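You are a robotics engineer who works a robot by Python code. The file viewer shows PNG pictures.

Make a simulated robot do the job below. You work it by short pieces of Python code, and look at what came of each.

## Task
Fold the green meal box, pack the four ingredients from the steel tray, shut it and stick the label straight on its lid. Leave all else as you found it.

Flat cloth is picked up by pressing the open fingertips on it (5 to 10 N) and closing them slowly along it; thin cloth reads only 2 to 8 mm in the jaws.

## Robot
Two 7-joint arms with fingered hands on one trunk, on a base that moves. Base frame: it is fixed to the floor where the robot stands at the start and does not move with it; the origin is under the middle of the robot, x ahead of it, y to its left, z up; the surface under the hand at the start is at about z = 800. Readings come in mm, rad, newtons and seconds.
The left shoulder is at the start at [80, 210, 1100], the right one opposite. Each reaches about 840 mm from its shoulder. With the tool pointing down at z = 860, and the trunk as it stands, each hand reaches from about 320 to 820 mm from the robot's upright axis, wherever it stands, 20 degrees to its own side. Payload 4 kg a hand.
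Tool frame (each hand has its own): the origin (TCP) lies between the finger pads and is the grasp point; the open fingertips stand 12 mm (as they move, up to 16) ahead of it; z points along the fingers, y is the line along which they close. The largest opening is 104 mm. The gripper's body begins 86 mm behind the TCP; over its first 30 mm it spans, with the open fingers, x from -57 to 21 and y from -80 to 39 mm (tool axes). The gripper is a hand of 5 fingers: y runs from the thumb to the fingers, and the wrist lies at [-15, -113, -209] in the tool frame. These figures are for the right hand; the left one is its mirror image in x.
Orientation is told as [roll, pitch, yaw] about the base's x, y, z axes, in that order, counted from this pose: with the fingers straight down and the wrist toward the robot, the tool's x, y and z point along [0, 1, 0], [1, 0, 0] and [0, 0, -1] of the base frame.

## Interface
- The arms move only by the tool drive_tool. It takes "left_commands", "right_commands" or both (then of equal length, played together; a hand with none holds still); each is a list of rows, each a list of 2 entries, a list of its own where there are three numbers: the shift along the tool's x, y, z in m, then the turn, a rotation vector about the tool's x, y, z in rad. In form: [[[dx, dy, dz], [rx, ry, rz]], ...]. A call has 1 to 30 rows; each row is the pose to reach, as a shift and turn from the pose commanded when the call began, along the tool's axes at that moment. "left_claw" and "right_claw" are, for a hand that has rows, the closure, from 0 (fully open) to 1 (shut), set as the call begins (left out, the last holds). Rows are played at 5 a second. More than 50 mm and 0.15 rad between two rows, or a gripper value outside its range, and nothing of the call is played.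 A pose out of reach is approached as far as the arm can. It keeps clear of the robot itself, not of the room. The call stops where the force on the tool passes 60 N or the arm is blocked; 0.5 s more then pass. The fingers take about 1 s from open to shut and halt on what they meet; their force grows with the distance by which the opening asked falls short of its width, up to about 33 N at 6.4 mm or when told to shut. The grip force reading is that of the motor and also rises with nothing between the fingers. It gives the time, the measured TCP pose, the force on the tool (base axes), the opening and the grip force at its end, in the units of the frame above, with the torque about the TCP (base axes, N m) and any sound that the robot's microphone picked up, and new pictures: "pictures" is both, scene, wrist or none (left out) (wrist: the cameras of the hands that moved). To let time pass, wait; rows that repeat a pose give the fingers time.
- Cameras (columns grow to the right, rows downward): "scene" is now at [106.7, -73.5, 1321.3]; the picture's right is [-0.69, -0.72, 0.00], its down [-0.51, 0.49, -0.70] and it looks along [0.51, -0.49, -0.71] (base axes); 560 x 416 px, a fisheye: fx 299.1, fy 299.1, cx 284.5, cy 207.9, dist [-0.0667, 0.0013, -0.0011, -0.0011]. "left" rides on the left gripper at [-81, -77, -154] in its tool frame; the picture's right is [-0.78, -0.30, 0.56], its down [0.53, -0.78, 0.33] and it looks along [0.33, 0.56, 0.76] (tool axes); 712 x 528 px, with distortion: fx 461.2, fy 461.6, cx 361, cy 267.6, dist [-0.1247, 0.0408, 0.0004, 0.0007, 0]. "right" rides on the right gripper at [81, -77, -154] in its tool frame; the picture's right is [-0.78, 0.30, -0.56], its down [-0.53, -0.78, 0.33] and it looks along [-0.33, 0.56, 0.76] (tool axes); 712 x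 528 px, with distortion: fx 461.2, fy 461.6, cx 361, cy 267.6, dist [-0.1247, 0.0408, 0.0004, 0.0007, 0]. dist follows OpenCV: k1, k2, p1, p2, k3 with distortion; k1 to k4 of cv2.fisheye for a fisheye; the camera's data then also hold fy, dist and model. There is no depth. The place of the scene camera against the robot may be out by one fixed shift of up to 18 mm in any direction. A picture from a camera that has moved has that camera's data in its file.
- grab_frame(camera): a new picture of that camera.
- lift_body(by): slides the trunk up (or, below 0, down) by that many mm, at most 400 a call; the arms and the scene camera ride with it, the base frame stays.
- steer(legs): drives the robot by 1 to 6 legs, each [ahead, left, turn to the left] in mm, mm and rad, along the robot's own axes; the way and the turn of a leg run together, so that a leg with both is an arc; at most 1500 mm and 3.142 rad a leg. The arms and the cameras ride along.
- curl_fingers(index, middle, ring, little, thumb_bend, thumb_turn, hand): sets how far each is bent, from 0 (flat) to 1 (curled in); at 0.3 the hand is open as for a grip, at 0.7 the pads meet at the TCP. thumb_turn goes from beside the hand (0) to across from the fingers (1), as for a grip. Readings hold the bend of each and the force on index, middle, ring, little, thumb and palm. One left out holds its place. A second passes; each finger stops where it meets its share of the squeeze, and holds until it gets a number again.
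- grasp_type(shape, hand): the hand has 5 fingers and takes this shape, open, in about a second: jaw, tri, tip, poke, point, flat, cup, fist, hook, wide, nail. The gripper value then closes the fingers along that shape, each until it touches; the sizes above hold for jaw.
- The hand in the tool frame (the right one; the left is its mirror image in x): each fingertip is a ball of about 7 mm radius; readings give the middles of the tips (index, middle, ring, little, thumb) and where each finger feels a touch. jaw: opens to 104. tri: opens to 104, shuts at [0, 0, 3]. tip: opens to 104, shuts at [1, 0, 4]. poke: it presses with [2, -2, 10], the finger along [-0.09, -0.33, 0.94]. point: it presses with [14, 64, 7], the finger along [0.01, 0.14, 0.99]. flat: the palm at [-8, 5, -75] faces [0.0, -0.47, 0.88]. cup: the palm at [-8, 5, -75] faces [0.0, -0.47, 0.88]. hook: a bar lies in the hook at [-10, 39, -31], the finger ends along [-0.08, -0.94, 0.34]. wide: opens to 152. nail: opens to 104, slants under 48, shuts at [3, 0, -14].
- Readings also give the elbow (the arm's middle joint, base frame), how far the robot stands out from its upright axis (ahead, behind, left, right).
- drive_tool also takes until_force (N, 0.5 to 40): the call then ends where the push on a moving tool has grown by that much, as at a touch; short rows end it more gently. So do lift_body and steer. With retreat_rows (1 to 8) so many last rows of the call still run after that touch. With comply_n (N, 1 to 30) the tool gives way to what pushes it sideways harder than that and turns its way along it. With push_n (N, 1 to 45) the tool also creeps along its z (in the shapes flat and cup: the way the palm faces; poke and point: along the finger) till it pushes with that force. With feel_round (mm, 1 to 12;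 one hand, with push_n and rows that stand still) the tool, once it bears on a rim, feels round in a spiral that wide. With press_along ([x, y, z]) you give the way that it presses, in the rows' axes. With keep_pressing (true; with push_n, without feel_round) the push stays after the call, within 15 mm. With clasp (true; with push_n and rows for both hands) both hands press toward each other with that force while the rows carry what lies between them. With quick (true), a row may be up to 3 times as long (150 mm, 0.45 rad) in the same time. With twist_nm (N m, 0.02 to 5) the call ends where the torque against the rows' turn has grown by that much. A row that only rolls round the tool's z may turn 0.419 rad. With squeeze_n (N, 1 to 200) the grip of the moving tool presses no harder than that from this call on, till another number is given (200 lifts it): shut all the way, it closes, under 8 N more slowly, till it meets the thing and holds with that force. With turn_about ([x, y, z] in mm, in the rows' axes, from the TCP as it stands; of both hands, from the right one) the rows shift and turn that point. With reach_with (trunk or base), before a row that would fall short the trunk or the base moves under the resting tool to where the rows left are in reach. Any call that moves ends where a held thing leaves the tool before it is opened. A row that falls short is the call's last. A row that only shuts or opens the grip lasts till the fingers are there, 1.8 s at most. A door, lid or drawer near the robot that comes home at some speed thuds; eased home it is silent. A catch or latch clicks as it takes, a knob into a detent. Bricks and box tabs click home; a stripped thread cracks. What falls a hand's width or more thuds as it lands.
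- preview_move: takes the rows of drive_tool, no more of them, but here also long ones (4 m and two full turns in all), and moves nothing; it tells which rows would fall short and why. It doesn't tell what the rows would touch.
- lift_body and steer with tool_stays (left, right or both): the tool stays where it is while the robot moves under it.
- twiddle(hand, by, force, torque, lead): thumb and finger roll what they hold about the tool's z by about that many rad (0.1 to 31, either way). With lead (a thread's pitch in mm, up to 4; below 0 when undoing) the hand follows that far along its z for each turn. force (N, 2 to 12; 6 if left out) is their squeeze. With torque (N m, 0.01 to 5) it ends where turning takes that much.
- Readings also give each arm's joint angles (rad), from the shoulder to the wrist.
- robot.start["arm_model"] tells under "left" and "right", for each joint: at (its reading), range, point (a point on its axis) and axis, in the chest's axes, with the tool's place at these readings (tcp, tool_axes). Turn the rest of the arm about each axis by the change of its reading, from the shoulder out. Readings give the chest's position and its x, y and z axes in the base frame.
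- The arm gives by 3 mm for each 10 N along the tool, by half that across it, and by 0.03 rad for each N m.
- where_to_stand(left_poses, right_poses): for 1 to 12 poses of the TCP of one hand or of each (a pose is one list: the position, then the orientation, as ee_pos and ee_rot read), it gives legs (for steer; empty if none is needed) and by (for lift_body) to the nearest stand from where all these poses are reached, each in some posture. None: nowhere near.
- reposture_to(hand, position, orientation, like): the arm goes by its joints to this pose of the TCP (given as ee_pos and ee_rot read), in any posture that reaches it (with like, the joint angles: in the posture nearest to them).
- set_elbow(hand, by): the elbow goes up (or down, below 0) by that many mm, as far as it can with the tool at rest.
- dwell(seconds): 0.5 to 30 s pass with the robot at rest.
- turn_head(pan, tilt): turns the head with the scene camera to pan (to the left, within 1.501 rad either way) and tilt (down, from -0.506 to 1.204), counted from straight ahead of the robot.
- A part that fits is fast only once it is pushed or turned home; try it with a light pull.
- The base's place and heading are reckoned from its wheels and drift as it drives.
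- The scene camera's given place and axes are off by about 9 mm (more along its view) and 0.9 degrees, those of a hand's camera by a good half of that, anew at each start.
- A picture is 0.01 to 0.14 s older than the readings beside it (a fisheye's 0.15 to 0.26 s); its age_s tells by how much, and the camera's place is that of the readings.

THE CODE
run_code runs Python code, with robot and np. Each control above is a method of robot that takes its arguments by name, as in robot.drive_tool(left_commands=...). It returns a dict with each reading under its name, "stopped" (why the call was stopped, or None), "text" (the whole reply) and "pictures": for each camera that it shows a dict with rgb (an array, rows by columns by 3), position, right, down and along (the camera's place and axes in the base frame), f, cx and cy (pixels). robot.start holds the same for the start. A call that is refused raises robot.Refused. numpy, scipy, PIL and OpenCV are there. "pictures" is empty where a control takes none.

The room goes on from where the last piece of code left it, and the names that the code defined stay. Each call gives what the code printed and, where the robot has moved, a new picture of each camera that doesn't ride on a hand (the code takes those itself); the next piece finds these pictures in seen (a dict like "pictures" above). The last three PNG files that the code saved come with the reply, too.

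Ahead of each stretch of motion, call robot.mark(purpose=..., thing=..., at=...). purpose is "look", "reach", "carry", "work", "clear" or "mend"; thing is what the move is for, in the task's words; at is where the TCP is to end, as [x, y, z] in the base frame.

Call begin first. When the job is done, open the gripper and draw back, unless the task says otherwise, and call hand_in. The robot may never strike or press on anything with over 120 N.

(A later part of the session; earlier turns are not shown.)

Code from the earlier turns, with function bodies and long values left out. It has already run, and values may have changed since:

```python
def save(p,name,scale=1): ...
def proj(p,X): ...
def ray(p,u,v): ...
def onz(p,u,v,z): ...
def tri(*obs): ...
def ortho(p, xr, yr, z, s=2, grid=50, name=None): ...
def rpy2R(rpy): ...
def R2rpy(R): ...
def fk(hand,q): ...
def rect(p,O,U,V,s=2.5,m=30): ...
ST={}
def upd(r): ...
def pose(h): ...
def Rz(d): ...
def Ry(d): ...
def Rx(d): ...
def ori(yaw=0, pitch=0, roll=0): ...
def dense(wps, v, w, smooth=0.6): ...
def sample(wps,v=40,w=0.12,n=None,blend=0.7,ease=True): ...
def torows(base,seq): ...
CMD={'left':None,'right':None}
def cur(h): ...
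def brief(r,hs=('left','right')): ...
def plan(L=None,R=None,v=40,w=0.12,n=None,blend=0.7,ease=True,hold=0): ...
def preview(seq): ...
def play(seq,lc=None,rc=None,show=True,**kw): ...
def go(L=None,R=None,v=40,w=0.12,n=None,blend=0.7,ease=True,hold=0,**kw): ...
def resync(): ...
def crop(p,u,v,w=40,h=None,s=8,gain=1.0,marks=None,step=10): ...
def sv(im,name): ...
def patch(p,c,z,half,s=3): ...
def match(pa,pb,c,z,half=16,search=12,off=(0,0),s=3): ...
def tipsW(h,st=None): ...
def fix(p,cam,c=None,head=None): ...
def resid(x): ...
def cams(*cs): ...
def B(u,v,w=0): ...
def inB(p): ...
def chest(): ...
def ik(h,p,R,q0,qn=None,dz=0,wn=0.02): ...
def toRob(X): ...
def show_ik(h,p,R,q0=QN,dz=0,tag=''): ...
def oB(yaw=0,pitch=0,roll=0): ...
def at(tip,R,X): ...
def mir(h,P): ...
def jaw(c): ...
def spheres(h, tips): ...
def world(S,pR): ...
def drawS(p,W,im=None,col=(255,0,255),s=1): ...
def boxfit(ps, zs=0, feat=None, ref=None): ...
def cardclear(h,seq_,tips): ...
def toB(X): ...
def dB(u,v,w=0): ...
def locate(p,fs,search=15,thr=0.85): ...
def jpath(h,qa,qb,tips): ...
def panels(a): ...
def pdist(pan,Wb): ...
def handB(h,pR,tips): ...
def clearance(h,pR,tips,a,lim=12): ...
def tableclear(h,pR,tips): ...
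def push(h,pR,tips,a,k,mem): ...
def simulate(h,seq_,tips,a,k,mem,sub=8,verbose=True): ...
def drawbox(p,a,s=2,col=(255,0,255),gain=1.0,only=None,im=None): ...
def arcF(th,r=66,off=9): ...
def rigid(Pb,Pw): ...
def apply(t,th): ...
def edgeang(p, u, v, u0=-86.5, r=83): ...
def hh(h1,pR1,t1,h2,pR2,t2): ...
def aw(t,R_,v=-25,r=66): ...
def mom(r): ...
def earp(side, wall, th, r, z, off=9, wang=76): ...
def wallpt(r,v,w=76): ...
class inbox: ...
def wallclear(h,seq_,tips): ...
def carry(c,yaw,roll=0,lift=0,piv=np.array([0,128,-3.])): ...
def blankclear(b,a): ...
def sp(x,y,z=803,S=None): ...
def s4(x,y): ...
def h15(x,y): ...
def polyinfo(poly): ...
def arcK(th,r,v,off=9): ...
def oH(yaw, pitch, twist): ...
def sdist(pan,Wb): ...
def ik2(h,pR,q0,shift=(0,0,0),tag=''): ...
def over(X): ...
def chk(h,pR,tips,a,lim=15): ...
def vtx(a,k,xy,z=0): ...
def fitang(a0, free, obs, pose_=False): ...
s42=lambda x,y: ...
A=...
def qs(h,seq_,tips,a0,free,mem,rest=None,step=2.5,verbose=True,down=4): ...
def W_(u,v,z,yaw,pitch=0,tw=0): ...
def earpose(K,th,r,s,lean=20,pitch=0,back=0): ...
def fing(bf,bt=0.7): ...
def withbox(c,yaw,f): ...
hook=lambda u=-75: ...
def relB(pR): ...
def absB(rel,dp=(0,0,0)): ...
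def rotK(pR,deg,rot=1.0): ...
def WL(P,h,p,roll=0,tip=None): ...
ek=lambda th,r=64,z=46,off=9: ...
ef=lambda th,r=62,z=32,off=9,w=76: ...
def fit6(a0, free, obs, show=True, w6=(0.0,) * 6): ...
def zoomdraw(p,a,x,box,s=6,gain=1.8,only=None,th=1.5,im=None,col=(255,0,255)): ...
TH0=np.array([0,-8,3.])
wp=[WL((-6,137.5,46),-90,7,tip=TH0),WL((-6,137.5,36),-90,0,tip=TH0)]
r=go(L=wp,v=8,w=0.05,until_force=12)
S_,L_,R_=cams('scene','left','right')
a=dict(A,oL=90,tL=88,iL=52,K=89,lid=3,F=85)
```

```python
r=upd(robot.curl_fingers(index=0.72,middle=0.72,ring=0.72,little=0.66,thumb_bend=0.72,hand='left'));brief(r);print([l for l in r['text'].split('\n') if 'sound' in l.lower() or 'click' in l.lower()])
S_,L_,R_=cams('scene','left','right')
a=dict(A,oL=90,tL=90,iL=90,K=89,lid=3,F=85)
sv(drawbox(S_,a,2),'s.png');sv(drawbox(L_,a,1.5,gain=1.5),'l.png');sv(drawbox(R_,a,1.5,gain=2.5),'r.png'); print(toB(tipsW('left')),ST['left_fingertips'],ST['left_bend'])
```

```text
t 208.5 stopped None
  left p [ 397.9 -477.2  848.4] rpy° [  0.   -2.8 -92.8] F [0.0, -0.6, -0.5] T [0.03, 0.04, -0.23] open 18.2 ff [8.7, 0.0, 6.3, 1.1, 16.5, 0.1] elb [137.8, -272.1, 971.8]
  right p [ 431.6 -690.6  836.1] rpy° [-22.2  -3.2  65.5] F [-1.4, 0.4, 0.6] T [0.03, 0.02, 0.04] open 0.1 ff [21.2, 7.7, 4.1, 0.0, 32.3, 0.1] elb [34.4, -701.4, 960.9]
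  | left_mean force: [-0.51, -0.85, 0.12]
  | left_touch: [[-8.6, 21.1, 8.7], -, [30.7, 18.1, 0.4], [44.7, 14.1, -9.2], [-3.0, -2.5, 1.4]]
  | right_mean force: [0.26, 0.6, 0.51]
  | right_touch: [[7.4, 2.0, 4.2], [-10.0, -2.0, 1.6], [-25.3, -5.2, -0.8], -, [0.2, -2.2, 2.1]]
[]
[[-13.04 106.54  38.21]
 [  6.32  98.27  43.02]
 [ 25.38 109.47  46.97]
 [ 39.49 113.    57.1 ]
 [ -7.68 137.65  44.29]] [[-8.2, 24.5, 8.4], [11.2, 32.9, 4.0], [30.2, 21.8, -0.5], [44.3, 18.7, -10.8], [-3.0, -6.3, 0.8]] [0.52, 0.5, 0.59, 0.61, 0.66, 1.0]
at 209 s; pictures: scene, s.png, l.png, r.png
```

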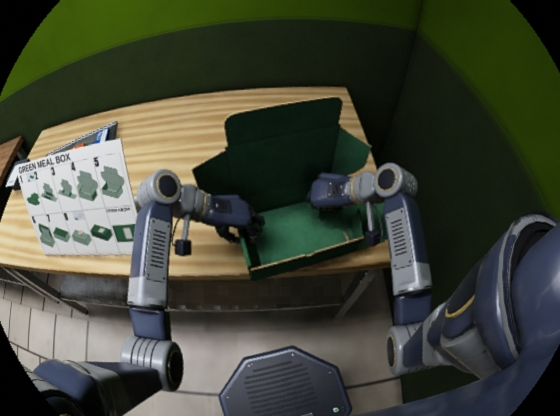

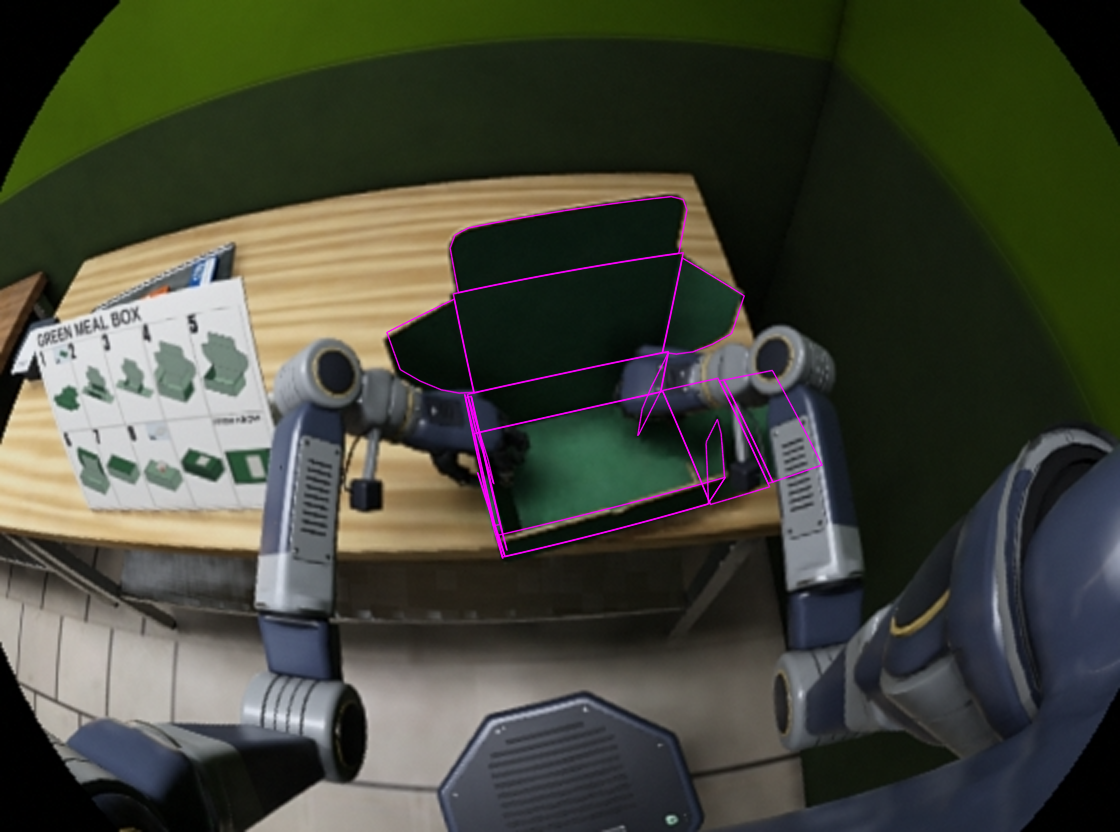

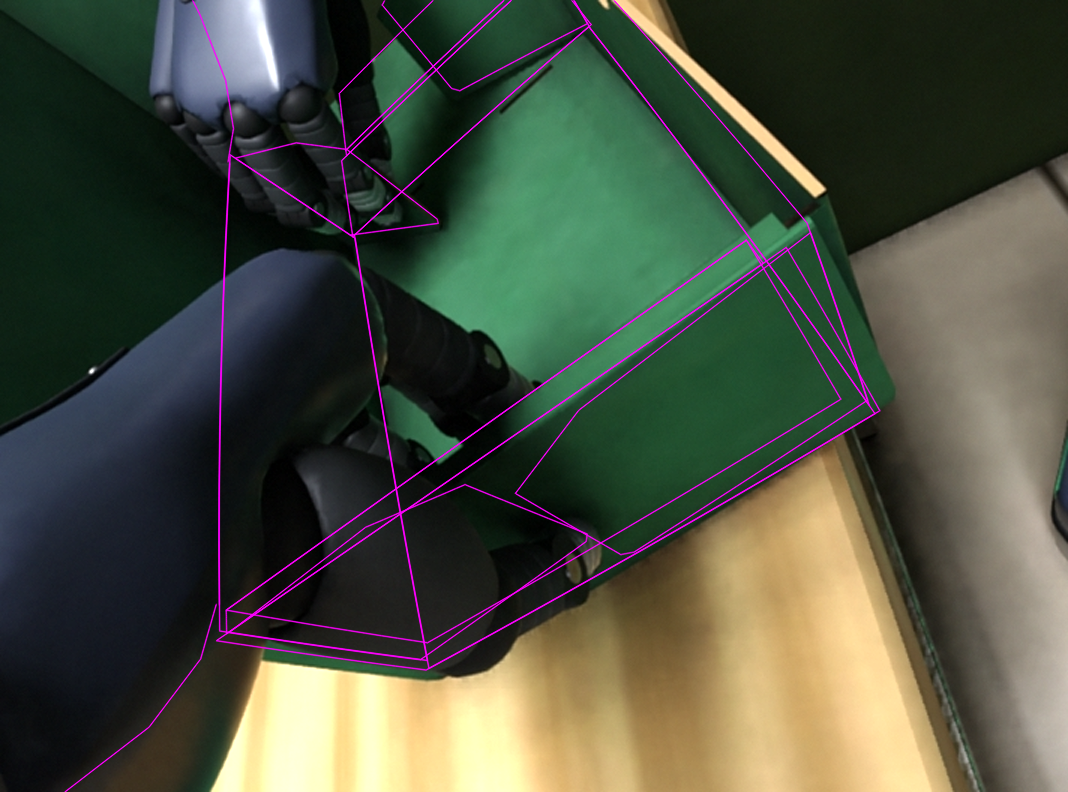

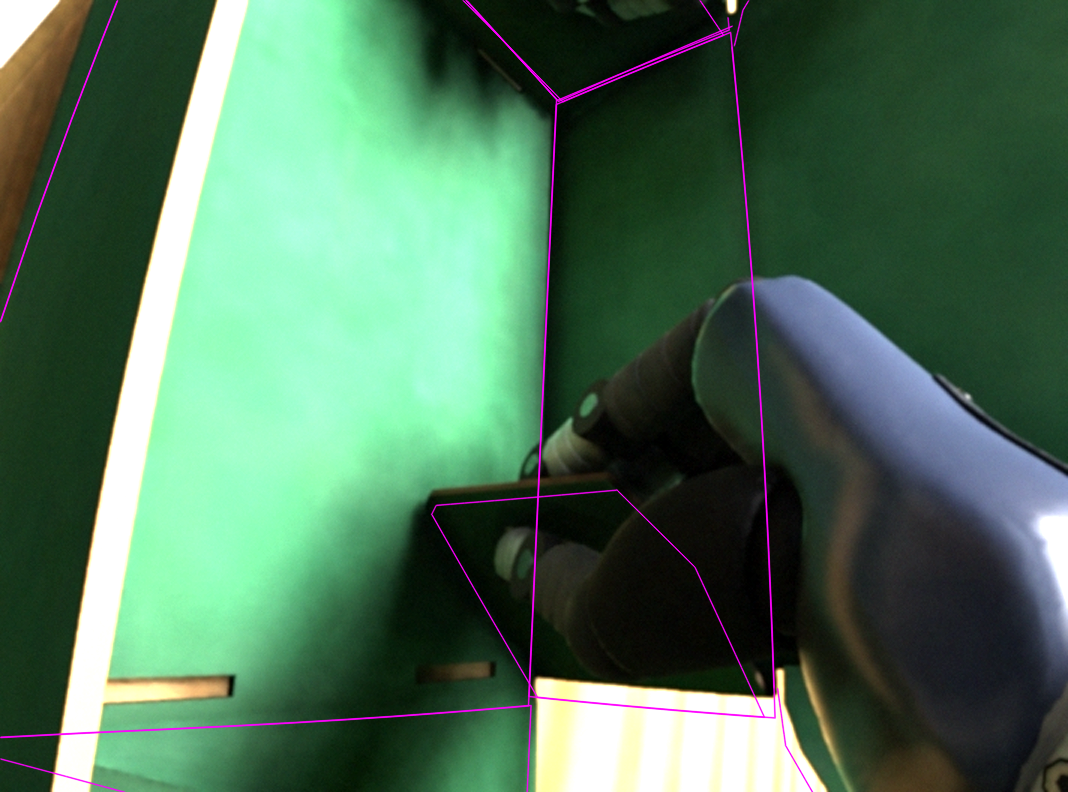

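```python
print(r['text'])
sv(crop(R_,350,50,w=70,h=50,s=8,gain=5,step=20),'r.png');sv(crop(L_,530,160,w=70,h=60,s=8,gain=1.8,step=20),'l.png');sv(crop(S_,255,240,w=40,h=45,s=11,gain=3),'s.png')
```

```text
time_s: 208.5
left_ee_pos: [397.9, -477.2, 848.4]
left_ee_rot: [0.0, -0.049, -1.62]
left_force: [0.0, -0.6, -0.5]
left_mean force: [-0.51, -0.85, 0.12]
left_wrist_torque: [0.03, 0.04, -0.23]
left_opening: 18.2
left_grasp_force: 16.5
left_shape: fingers
left_bend: [0.52, 0.5, 0.59, 0.61, 0.66, 1.0]
left_finger forces: [8.7, 0.0, 6.3, 1.1, 16.5, 0.1]
left_fingertips: [[-8.2, 24.5, 8.4], [11.2, 32.9, 4.0], [30.2, 21.8, -0.5], [44.3, 18.7, -10.8], [-3.0, -6.3, 0.8]]
left_touch: [[-8.6, 21.1, 8.7], -, [30.7, 18.1, 0.4], [44.7, 14.1, -9.2], [-3.0, -2.5, 1.4]]
left_joint angles: [-0.309, 0.417, 0.049, 1.358, 0.651, -1.576, -1.262]
left_elbow: [137.8, -272.1, 971.8]
right_ee_pos: [431.6, -690.6, 836.1]
right_ee_rot: [-0.388, -0.055, 1.144]
right_force: [-1.4, 0.4, 0.6]
right_mean force: [0.26, 0.6, 0.51]
right_wrist_torque: [0.03, 0.02, 0.04]
right_opening: 0.1
right_grasp_force: 33.1
right_shape: jaw
right_bend: [0.7, 0.71, 0.72, 0.72, 0.68, 1.0]
right_finger forces: [21.2, 7.7, 4.1, 0.0, 32.3, 0.1]
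right_fingertips: [[5.9, 6.5, 4.1], [-10.9, 2.9, 2.6], [-26.4, 0.0, -1.1], [-42.0, -0.1, -12.6], [1.6, -5.0, 1.2]]
right_touch: [[7.4, 2.0, 4.2], [-10.0, -2.0, 1.6], [-25.3, -5.2, -0.8], -, [0.2, -2.2, 2.1]]
right_joint angles: [1.066, 0.187, -0.812, 1.621, 0.791, -1.295, -1.566]
right_elbow: [34.4, -701.4, 960.9]
trunk travel left (down, up): [-630.0, 210.0]
robot x, y, heading: [-42.5, -444.3, -0.024]
stands out: [525.0, 270.0, 290.0, 379.0]
chest position: [-42.3, -446.2, 1255.0]
chest axes: [[0.9996, -0.0279, -0.002], [0.0279, 0.9996, 0.0006], [0.002, -0.0006, 1.0]]
head pan, tilt: [-0.269, 0.979]
at 209 s; pictures: r.png, l.png, s.png
```

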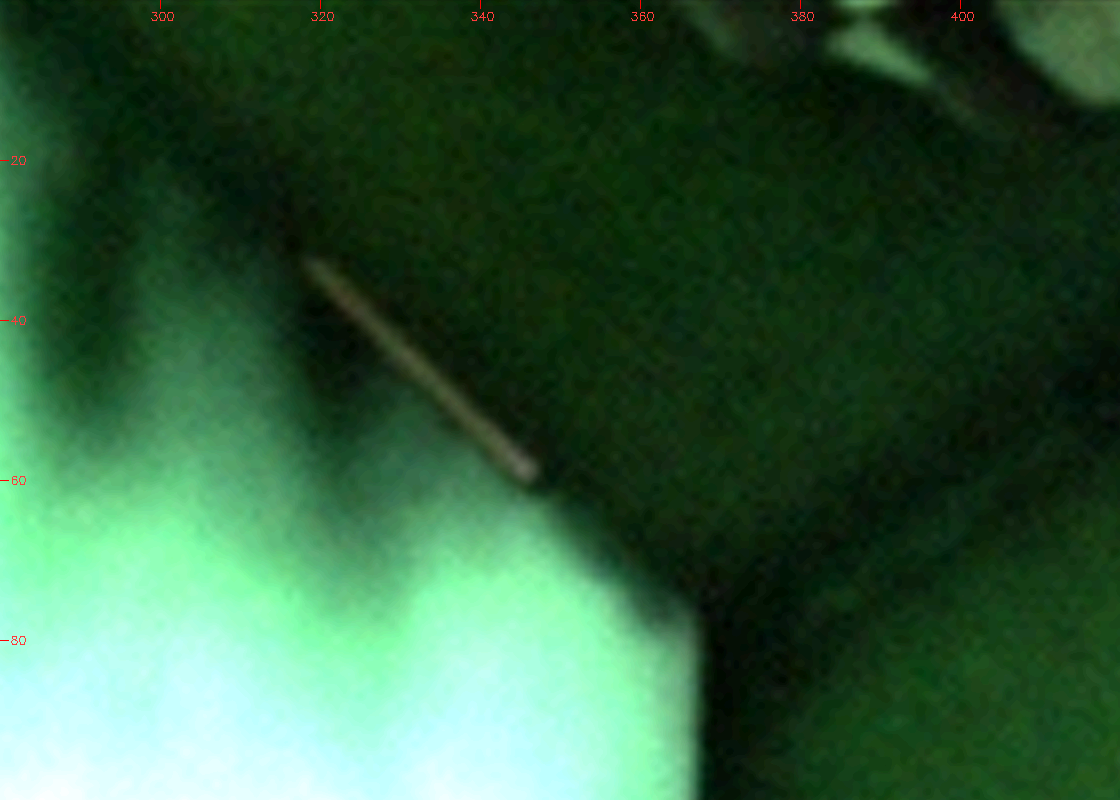

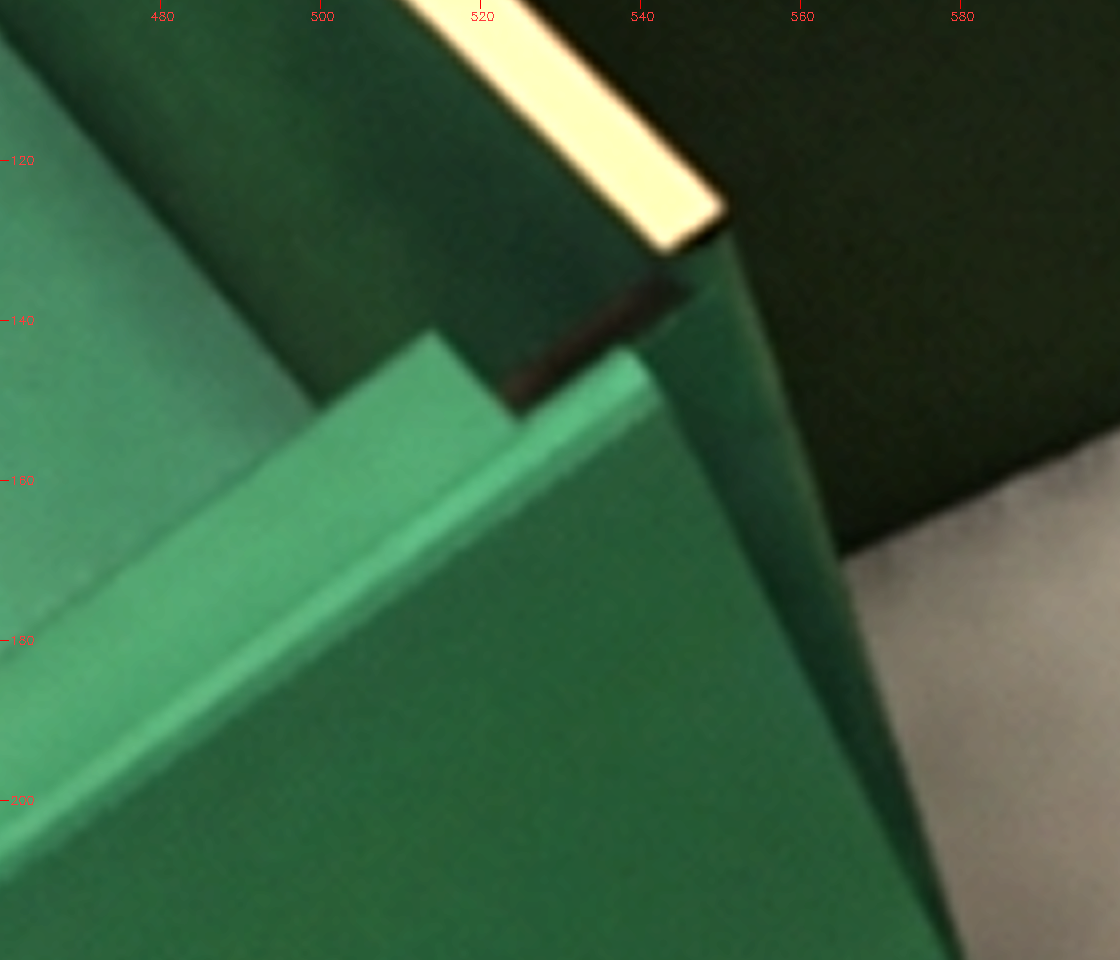

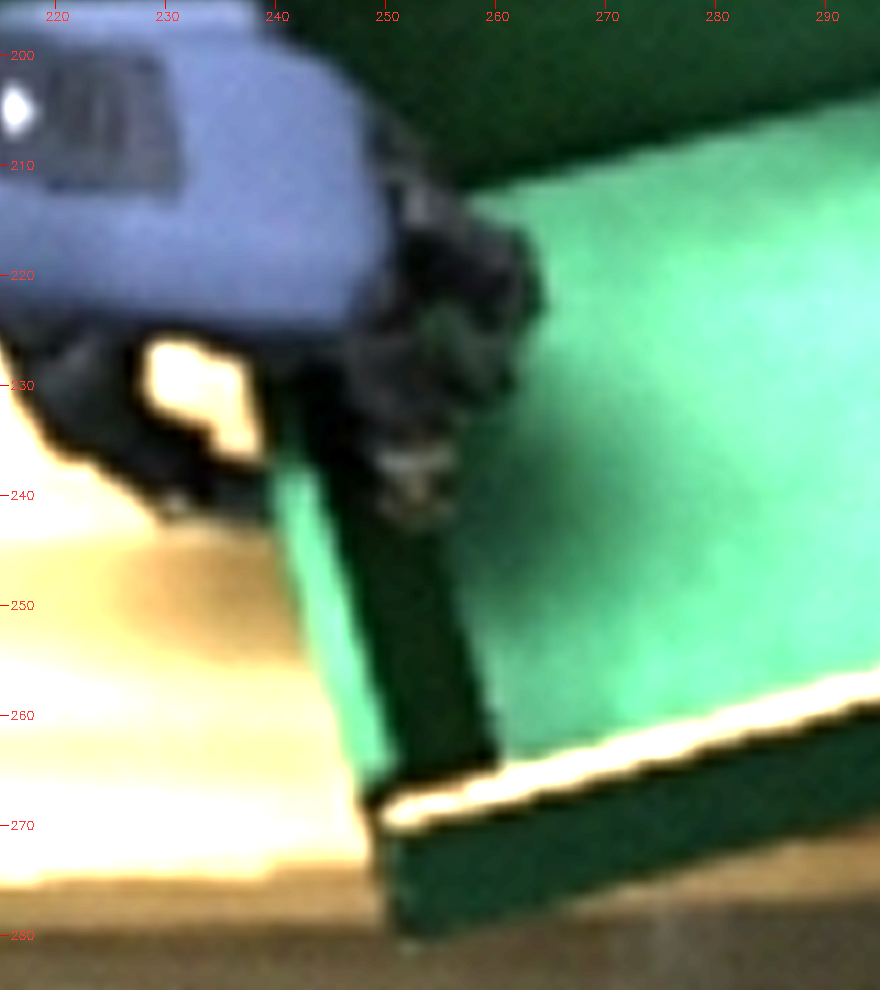

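```python
CMD['left']=None
c=toB(cur('left')[0]);print(c)
t=(B(c[0],c[1]-4.5,c[2]),oB(-90,8))
robot.mark(purpose='work',thing='green meal box: left inner wall',at=t[0].round().tolist())
r=go(L=[t],n=3,hold=3,lc=1.0,squeeze_n=200);brief(r,('right',));print([l for l in r['text'].split('\n') if 'sound' in l.lower() or 'click' in l.lower()])
S_,L_,R_=cams('scene','left','right')
sv(crop(R_,350,50,w=70,h=50,s=8,gain=5,step=20),'r.png');sv(drawbox(L_,a,1.5,gain=1.5),'l.png');sv(crop(S_,255,240,w=40,h=45,s=11,gain=3),'s.png'); print(toB(tipsW('left')),ST['left_fingertips'],ST['left_bend'])
```

```text
[ -4.71 131.38  45.4 ]
t 210.3 stopped None
  left p [ 397.6 -482.7  849.5] rpy° [  0.   -8.  -92.1] F [1.5, -2.2, 1.1] T [-0.06, -0.01, 0.05] open 8.5 ff [18.5, 6.1, 0.0, 0.8, 23.9, 0.0] elb [134.8, -271.2, 970.9]
  | left_mean force: [1.51, -1.94, 0.94]
  | left_touch: [[-6.8, 11.0, 7.0], [11.6, 10.7, 4.9], -, [42.0, 7.1, -11.8], [0.3, -10.3, 3.9]]
  | right_mean force: [-1.19, 2.77, 1.05]
  | right_touch: [[7.2, 1.5, 3.8], [-12.1, -1.7, 2.2], [-25.9, -4.4, -0.8], -, [0.8, -2.4, 2.4]]
  | left joints allow a turn about the tool's z of: [2.269, -4.363]
t 210.3 stopped None
  right p [ 430.  -688.9  835.4] rpy° [-22.1  -3.   65.6] F [-1.1, 2.2, 1.0] T [-0.01, 0.02, 0.07] open 0.1 ff [20.9, 6.9, 4.7, 0.2, 31.7, 0.0] elb [34.4, -701.4, 960.9]
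  | left_mean force: [1.51, -1.94, 0.94]
  | left_touch: [[-6.8, 11.0, 7.0], [11.6, 10.7, 4.9], -, [42.0, 7.1, -11.8], [0.3, -10.3, 3.9]]
  | right_mean force: [-1.19, 2.77, 1.05]
  | right_touch: [[7.2, 1.5, 3.8], [-12.1, -1.7, 2.2], [-25.9, -4.4, -0.8], -, [0.8, -2.4, 2.4]]
  | left joints allow a turn about the tool's z of: [2.269, -4.363]
[]
[[-11.25 110.33  42.62]
 [  6.75 110.18  44.89]
 [ 22.56 109.54  50.24]
 [ 37.32 114.93  59.7 ]
 [ -5.28 140.13  41.66]] [[-6.6, 14.8, 6.0], [11.4, 15.4, 3.8], [27.2, 16.9, -1.4], [42.0, 13.0, -11.5], [-0.4, -14.8, 2.8]] [0.61, 0.64, 0.63, 0.68, 0.66, 1.0]
at 211 s; pictures: scene, r.png, l.png, s.png
```

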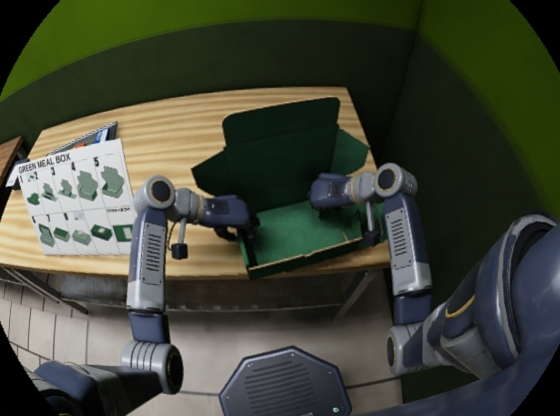

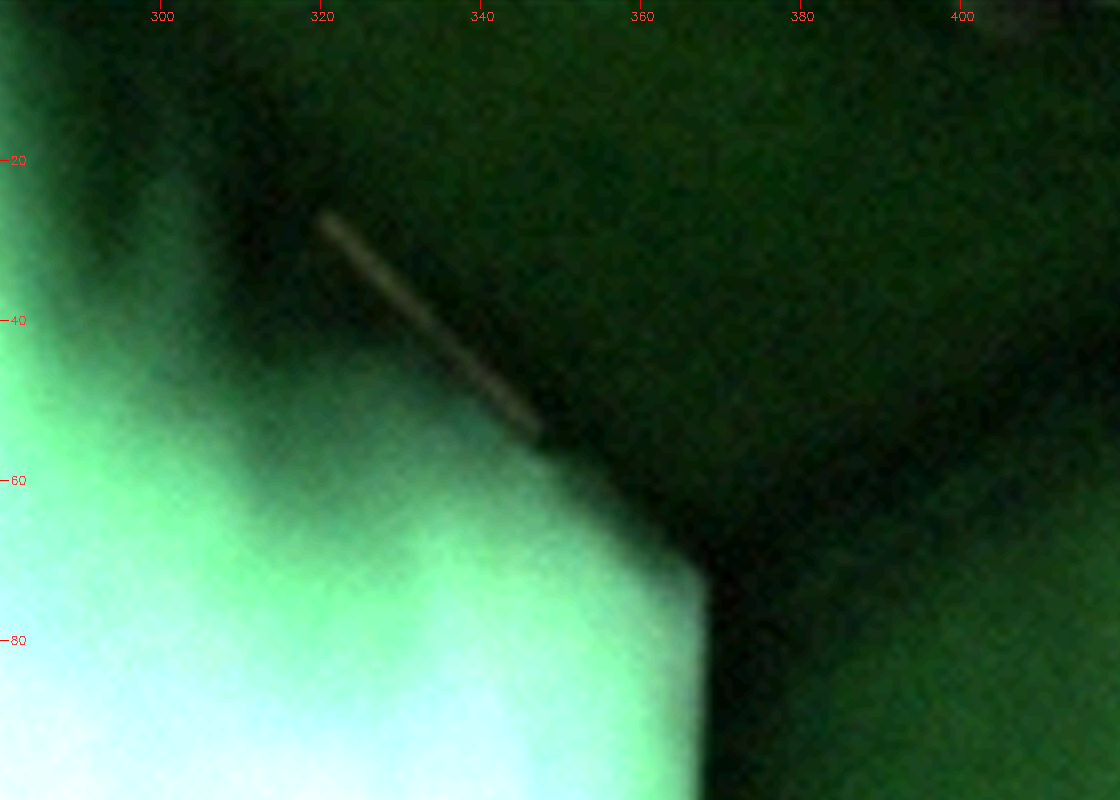

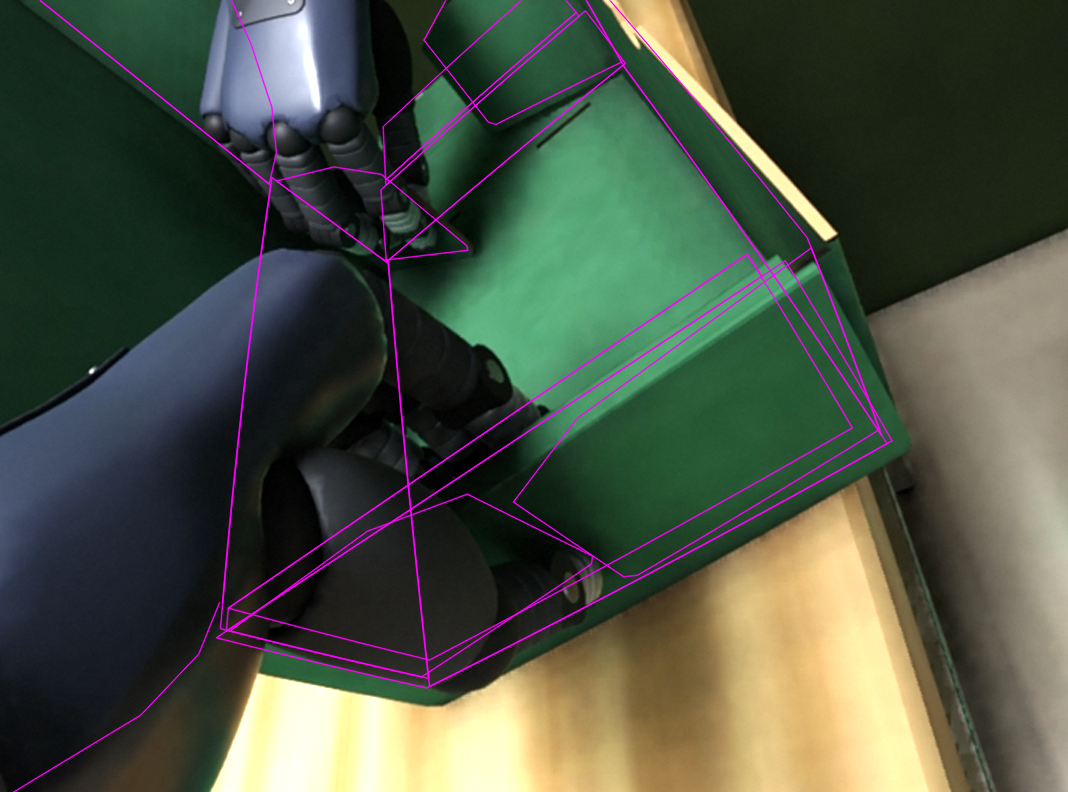

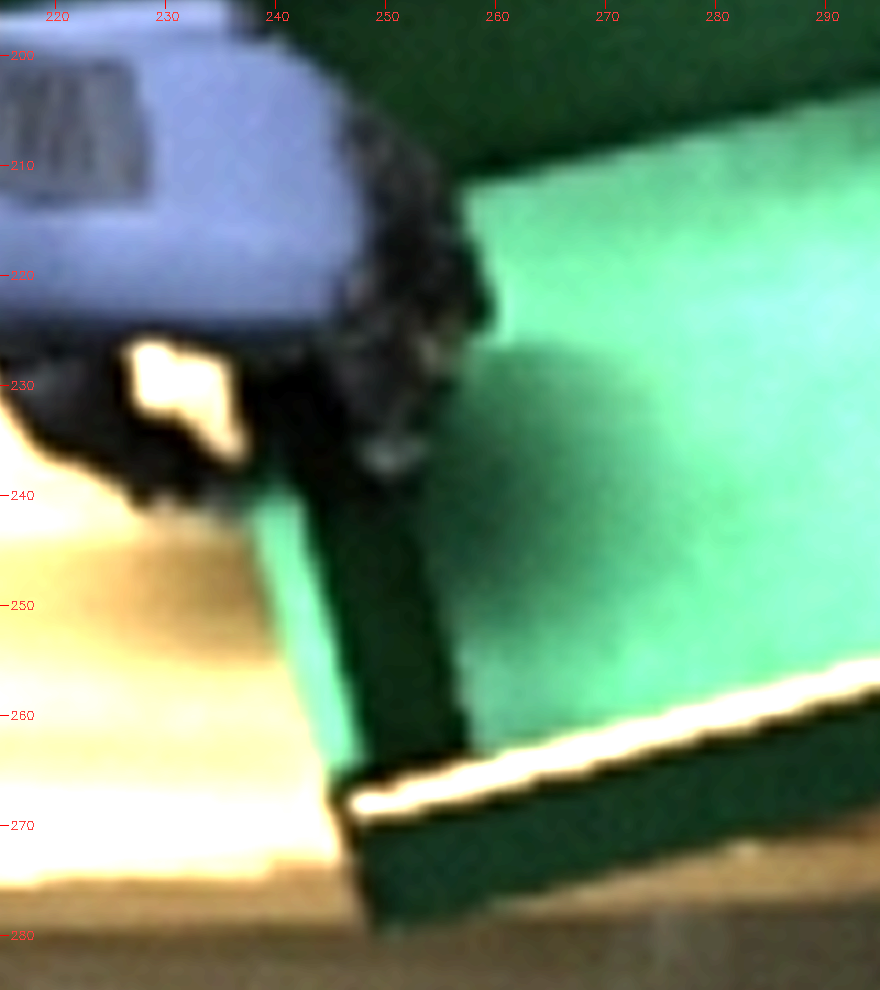

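```python
c=toB(cur('left')[0])
t=(B(c[0],c[1]-1.5,18),oB(-90,3))
robot.mark(purpose='work',thing='green meal box: left inner wall',at=t[0].round().tolist())
r=go(L=[t],v=10,w=0.05,lc=1.0,squeeze_n=5,until_force=14);print([l for l in r['text'].split('\n') if 'sound' in l.lower() or 'click' in l.lower()])
print(toB(tipsW('left')))
r=go(L=[cur('left')],n=4,lc=1.0,squeeze_n=200);brief(r,('right',));print([l for l in r['text'].split('\n') if 'sound' in l.lower() or 'click' in l.lower()])
S_,L_,R_=cams('scene','left','right')
sv(crop(R_,350,50,w=70,h=50,s=8,gain=5,step=20),'r.png');sv(drawbox(L_,a,1.5,gain=1.5),'l.png');sv(crop(S_,255,240,w=40,h=45,s=11,gain=3),'s.png'); print(toB(tipsW('left')),ST['left_fingertips'],ST['left_bend'])
```

```text
! left off by [ 1.4 -1.   4.3]
t 212.6 stopped None
  left p [ 399.  -484.2  825.3] rpy° [  0.3  -3.3 -92. ] F [0.2, 1.8, 5.9] T [0.02, 0.02, 0.01] open 7.3 ff [5.0, 0.0, 0.1, 0.0, 6.6, 0.1] elb [134.8, -270.8, 969.2]
  | left_touch: [[-6.3, 4.4, 3.5], -, -, -, [2.1, -5.4, 2.9]]
  | right_touch: [[6.1, 3.5, 3.7], [-10.0, -2.3, 1.5], [-25.2, -6.1, -1.8], -, [0.8, -2.1, 2.5]]
  | left joints allow a turn about the tool's z of: [2.094, -4.014]
  | heard: click, click
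['heard: click, click']
[[ -9.1  116.32  18.02]
 [  7.33 113.07  19.61]
 [ 24.72 111.46  23.52]
 [ 39.74 112.    35.81]
 [ -2.1  136.48  19.02]]
  ! left off by [1.2 0.1 4.2]
t 213.8 stopped None
  left p [ 398.8 -483.1  825.2] rpy° [  0.3  -3.3 -91.8] F [0.4, 3.3, 7.0] T [-0.04, 0.04, 0.01] open 4.0 ff [18.8, 5.5, 1.7, 0.1, 29.8, 0.1] elb [134.8, -270.8, 969.2]
  | left_mean force: [0.61, 3.03, 5.93]
  | left_touch: [[-6.7, 5.5, 4.6], [9.6, 5.3, 1.8], [26.6, 4.4, -1.3], -, [1.4, -4.6, 1.4]]
  | right_mean force: [0.84, -1.28, 0.95]
  | right_touch: [[5.0, 3.0, 4.0], [-7.8, -1.2, 2.2], [-24.5, -5.8, -2.7], -, [1.4, -2.3, 1.6]]
  | left joints allow a turn about the tool's z of: [2.094, -4.014]
t 213.8 stopped None
  right p [ 432.3 -690.7  836.8] rpy° [-22.3  -3.2  65.3] F [1.5, -2.0, 1.4] T [-0.01, -0.04, -0.01] open 0.1 ff [20.2, 8.5, 2.1, 0.0, 31.4, 0.0] elb [34.4, -701.4, 960.9]
  | left_mean force: [0.61, 3.03, 5.93]
  | left_touch: [[-6.7, 5.5, 4.6], [9.6, 5.3, 1.8], [26.6, 4.4, -1.3], -, [1.4, -4.6, 1.4]]
  | right_mean force: [0.84, -1.28, 0.95]
  | right_touch: [[5.0, 3.0, 4.0], [-7.8, -1.2, 2.2], [-24.5, -5.8, -2.7], -, [1.4, -2.3, 1.6]]
  | left joints allow a turn about the tool's z of: [2.094, -4.014]
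[]
[[ -9.33 117.4   17.92]
 [  6.67 116.05  20.8 ]
 [ 23.65 116.27  24.71]
 [ 39.4  115.01  36.21]
 [ -3.24 134.28  19.3 ]] [[-5.9, 7.8, 4.7], [10.1, 9.5, 2.0], [27.1, 9.7, -1.8], [42.9, 11.8, -13.1], [0.4, -8.9, 2.4]] [0.67, 0.7, 0.69, 0.69, 0.68, 1.0]
at 214 s; pictures: scene, r.png, l.png, s.png
```

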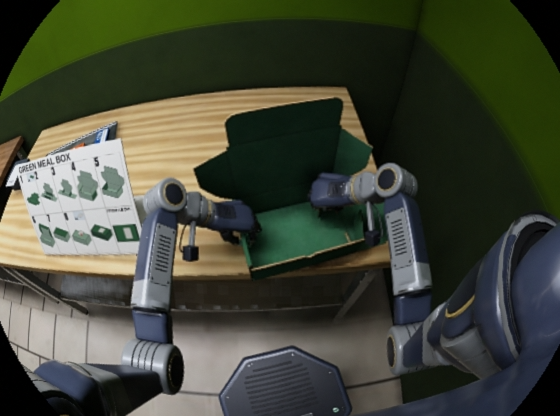

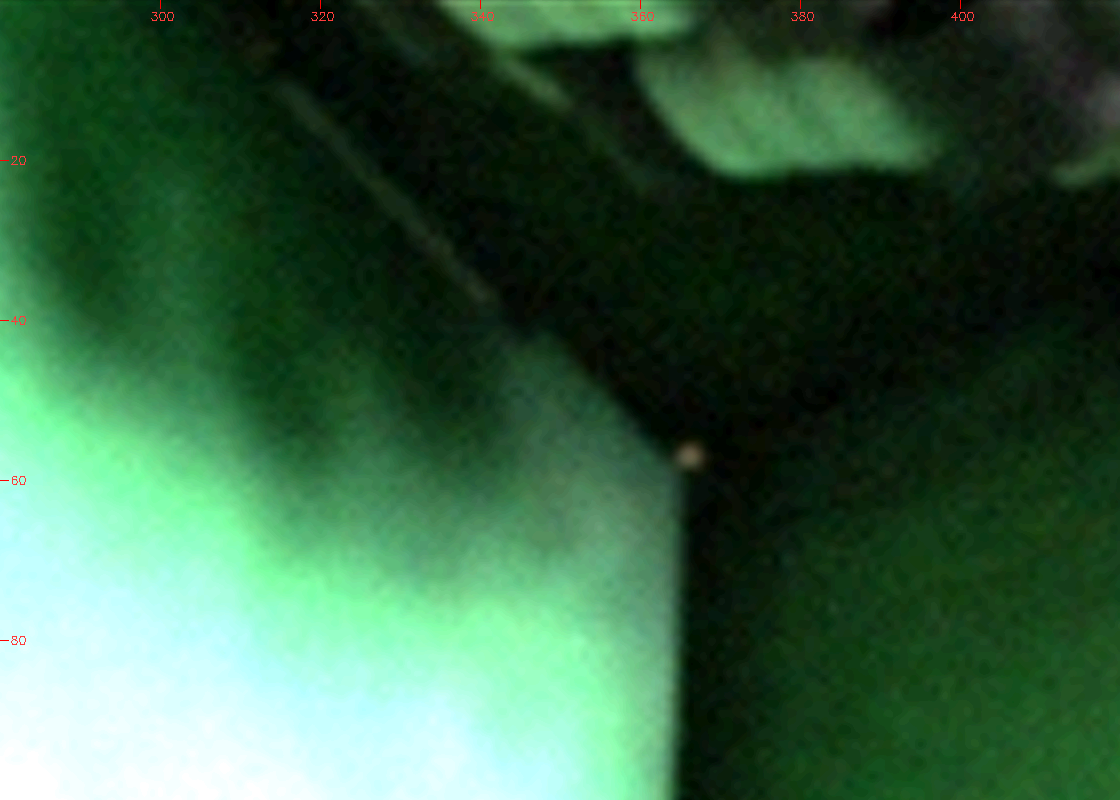

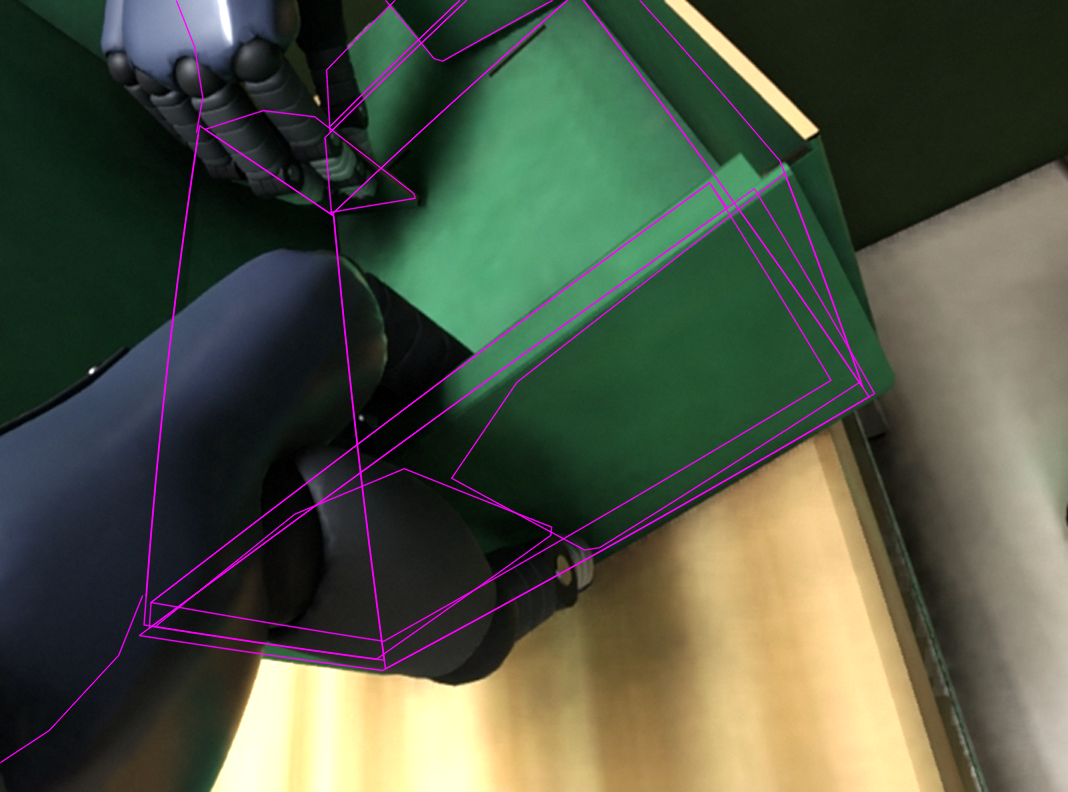

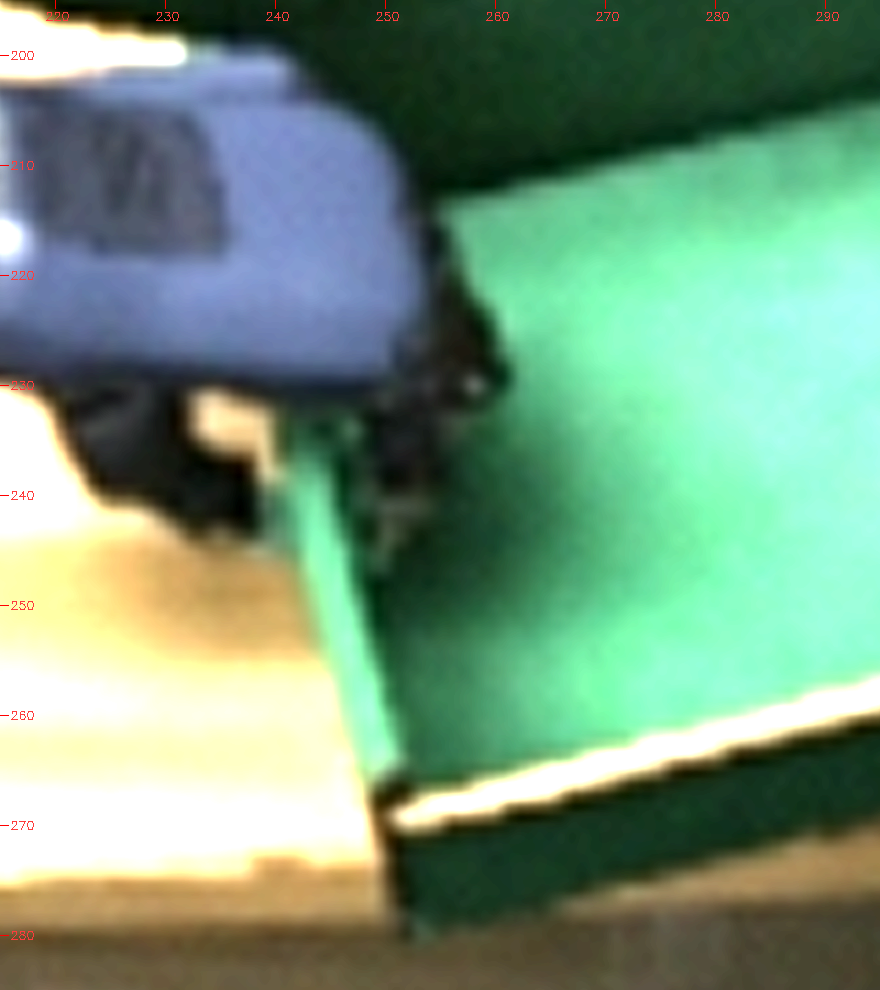

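```python
TW=lambda c: fing(0.7-0.6*(1-c),0.7-0.6*(1-c))
t=(B(-5,122,23),oB(-90,-7))
print(chk('left',t,TW(0.52),dict(A,oL=90,tL=90,iL=90,K=89),10),toB(t[0]+mir('left',TW(0.52))@t[1].T).round())
robot.mark(purpose='work',thing='green meal box: hold its base',at=(t[0]-[0,0,5]).round().tolist())
r=go(L=[t],n=3,lc=0.52)
print(ST['left_fingertips'],toB(tipsW('left')))
p=cur('left')
r=play({'left':[p]*5},push_n=18,press_along=(p[1].T@[0,0,-1.]).tolist(),keep_pressing=True)
A.update(oL=90,tL=90,iL=90,eFL=90,eKL=90,F=84,K=88)
S_,L_,R_=cams('scene','left','right')
sv(drawbox(R_,A,1.5,gain=2.5),'r.png');sv(drawbox(L_,A,1.5,gain=1.5),'l.png');sv(drawbox(S_,A,2),'s.png'); print(toB(tipsW('left')),ST['left_fingertips'],ST['left_bend'])
```

```text
((6.5, 'I1.0'), 577, {'base': (3.0, 'I1.0'), 'eKL': (5.8, 'palm'), 'oL': (4.8, 'palm'), 'tL': (2.1, 'palm'), 'iL': (2.1, 'palm')}) [[-10.  78.  10.]
 [  6.  80.  10.]
 [ 22.  76.  14.]
 [ 36.  74.  33.]
 [ -5. 168.  23.]]
t 214.8 stopped None
  left p [ 397.4 -488.6  827.2] rpy° [  0.2   6.7 -92.4] F [0.0, -0.3, -0.3] T [0.03, 0.0, 0.03] open 40.1 ff [0.1, 0.1, 0.0, 0.0, 0.0, 0.0] elb [145.4, -279.8, 980.2]
  | right_touch: [[5.4, 2.6, 3.4], [-9.8, -2.0, 1.8], [-25.0, -7.4, -2.1], -, [1.3, -2.0, 1.7]]
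  | left joints allow a turn about the tool's z of: [1.745, -3.84]
[[-6.7, 28.5, 4.1], [10.8, 29.1, 3.9], [27.0, 29.1, 0.2], [44.0, 32.2, -10.6], [-0.4, -30.8, 1.8]] [[-11.32  92.13  16.78]
 [  6.18  91.55  16.96]
 [ 22.37  91.16  20.68]
 [ 39.35  86.86  31.1 ]
 [ -5.19 150.77  26.01]]
  ! left off by [ 1.4 -2.6 -7.1]
t 216.4 stopped None
  left p [ 398.6 -489.2  818.9] rpy° [  0.3   4.9 -92.4] F [-2.4, 2.8, 17.2] T [-0.65, 0.13, -0.12] open 73.7 ff [11.0, 6.3, 0.0, 0.0, 0.0, 0.0] elb [142.9, -277.8, 973.8]
  | left_mean force: [-1.05, 1.45, 11.21]
  | left_touch: [[-9.9, 46.5, 10.3], [8.0, 42.1, 12.4], -, -, -]
  | right_mean force: [0.77, -0.94, 1.29]
  | right_touch: [[5.6, 2.9, 4.5], [-9.3, -1.6, 2.2], [-24.3, -7.0, -1.5], -, [1.5, -1.6, 2.5]]
  | left joints allow a turn about the tool's z of: [1.571, -3.665]
[[-10.69  77.68   8.65]
 [  7.61  77.76   8.05]
 [ 23.09  75.13  12.11]
 [ 38.63  76.88  24.78]
 [ -2.95 164.62  16.69]] [[-7.3, 42.2, 3.6], [11.0, 42.2, 4.3], [26.5, 44.5, 0.1], [42.1, 41.7, -12.3], [0.6, -45.1, 3.1]] [0.43, 0.43, 0.42, 0.44, 0.41, 0.99]
at 216 s; pictures: scene, r.png, l.png, s.png
```

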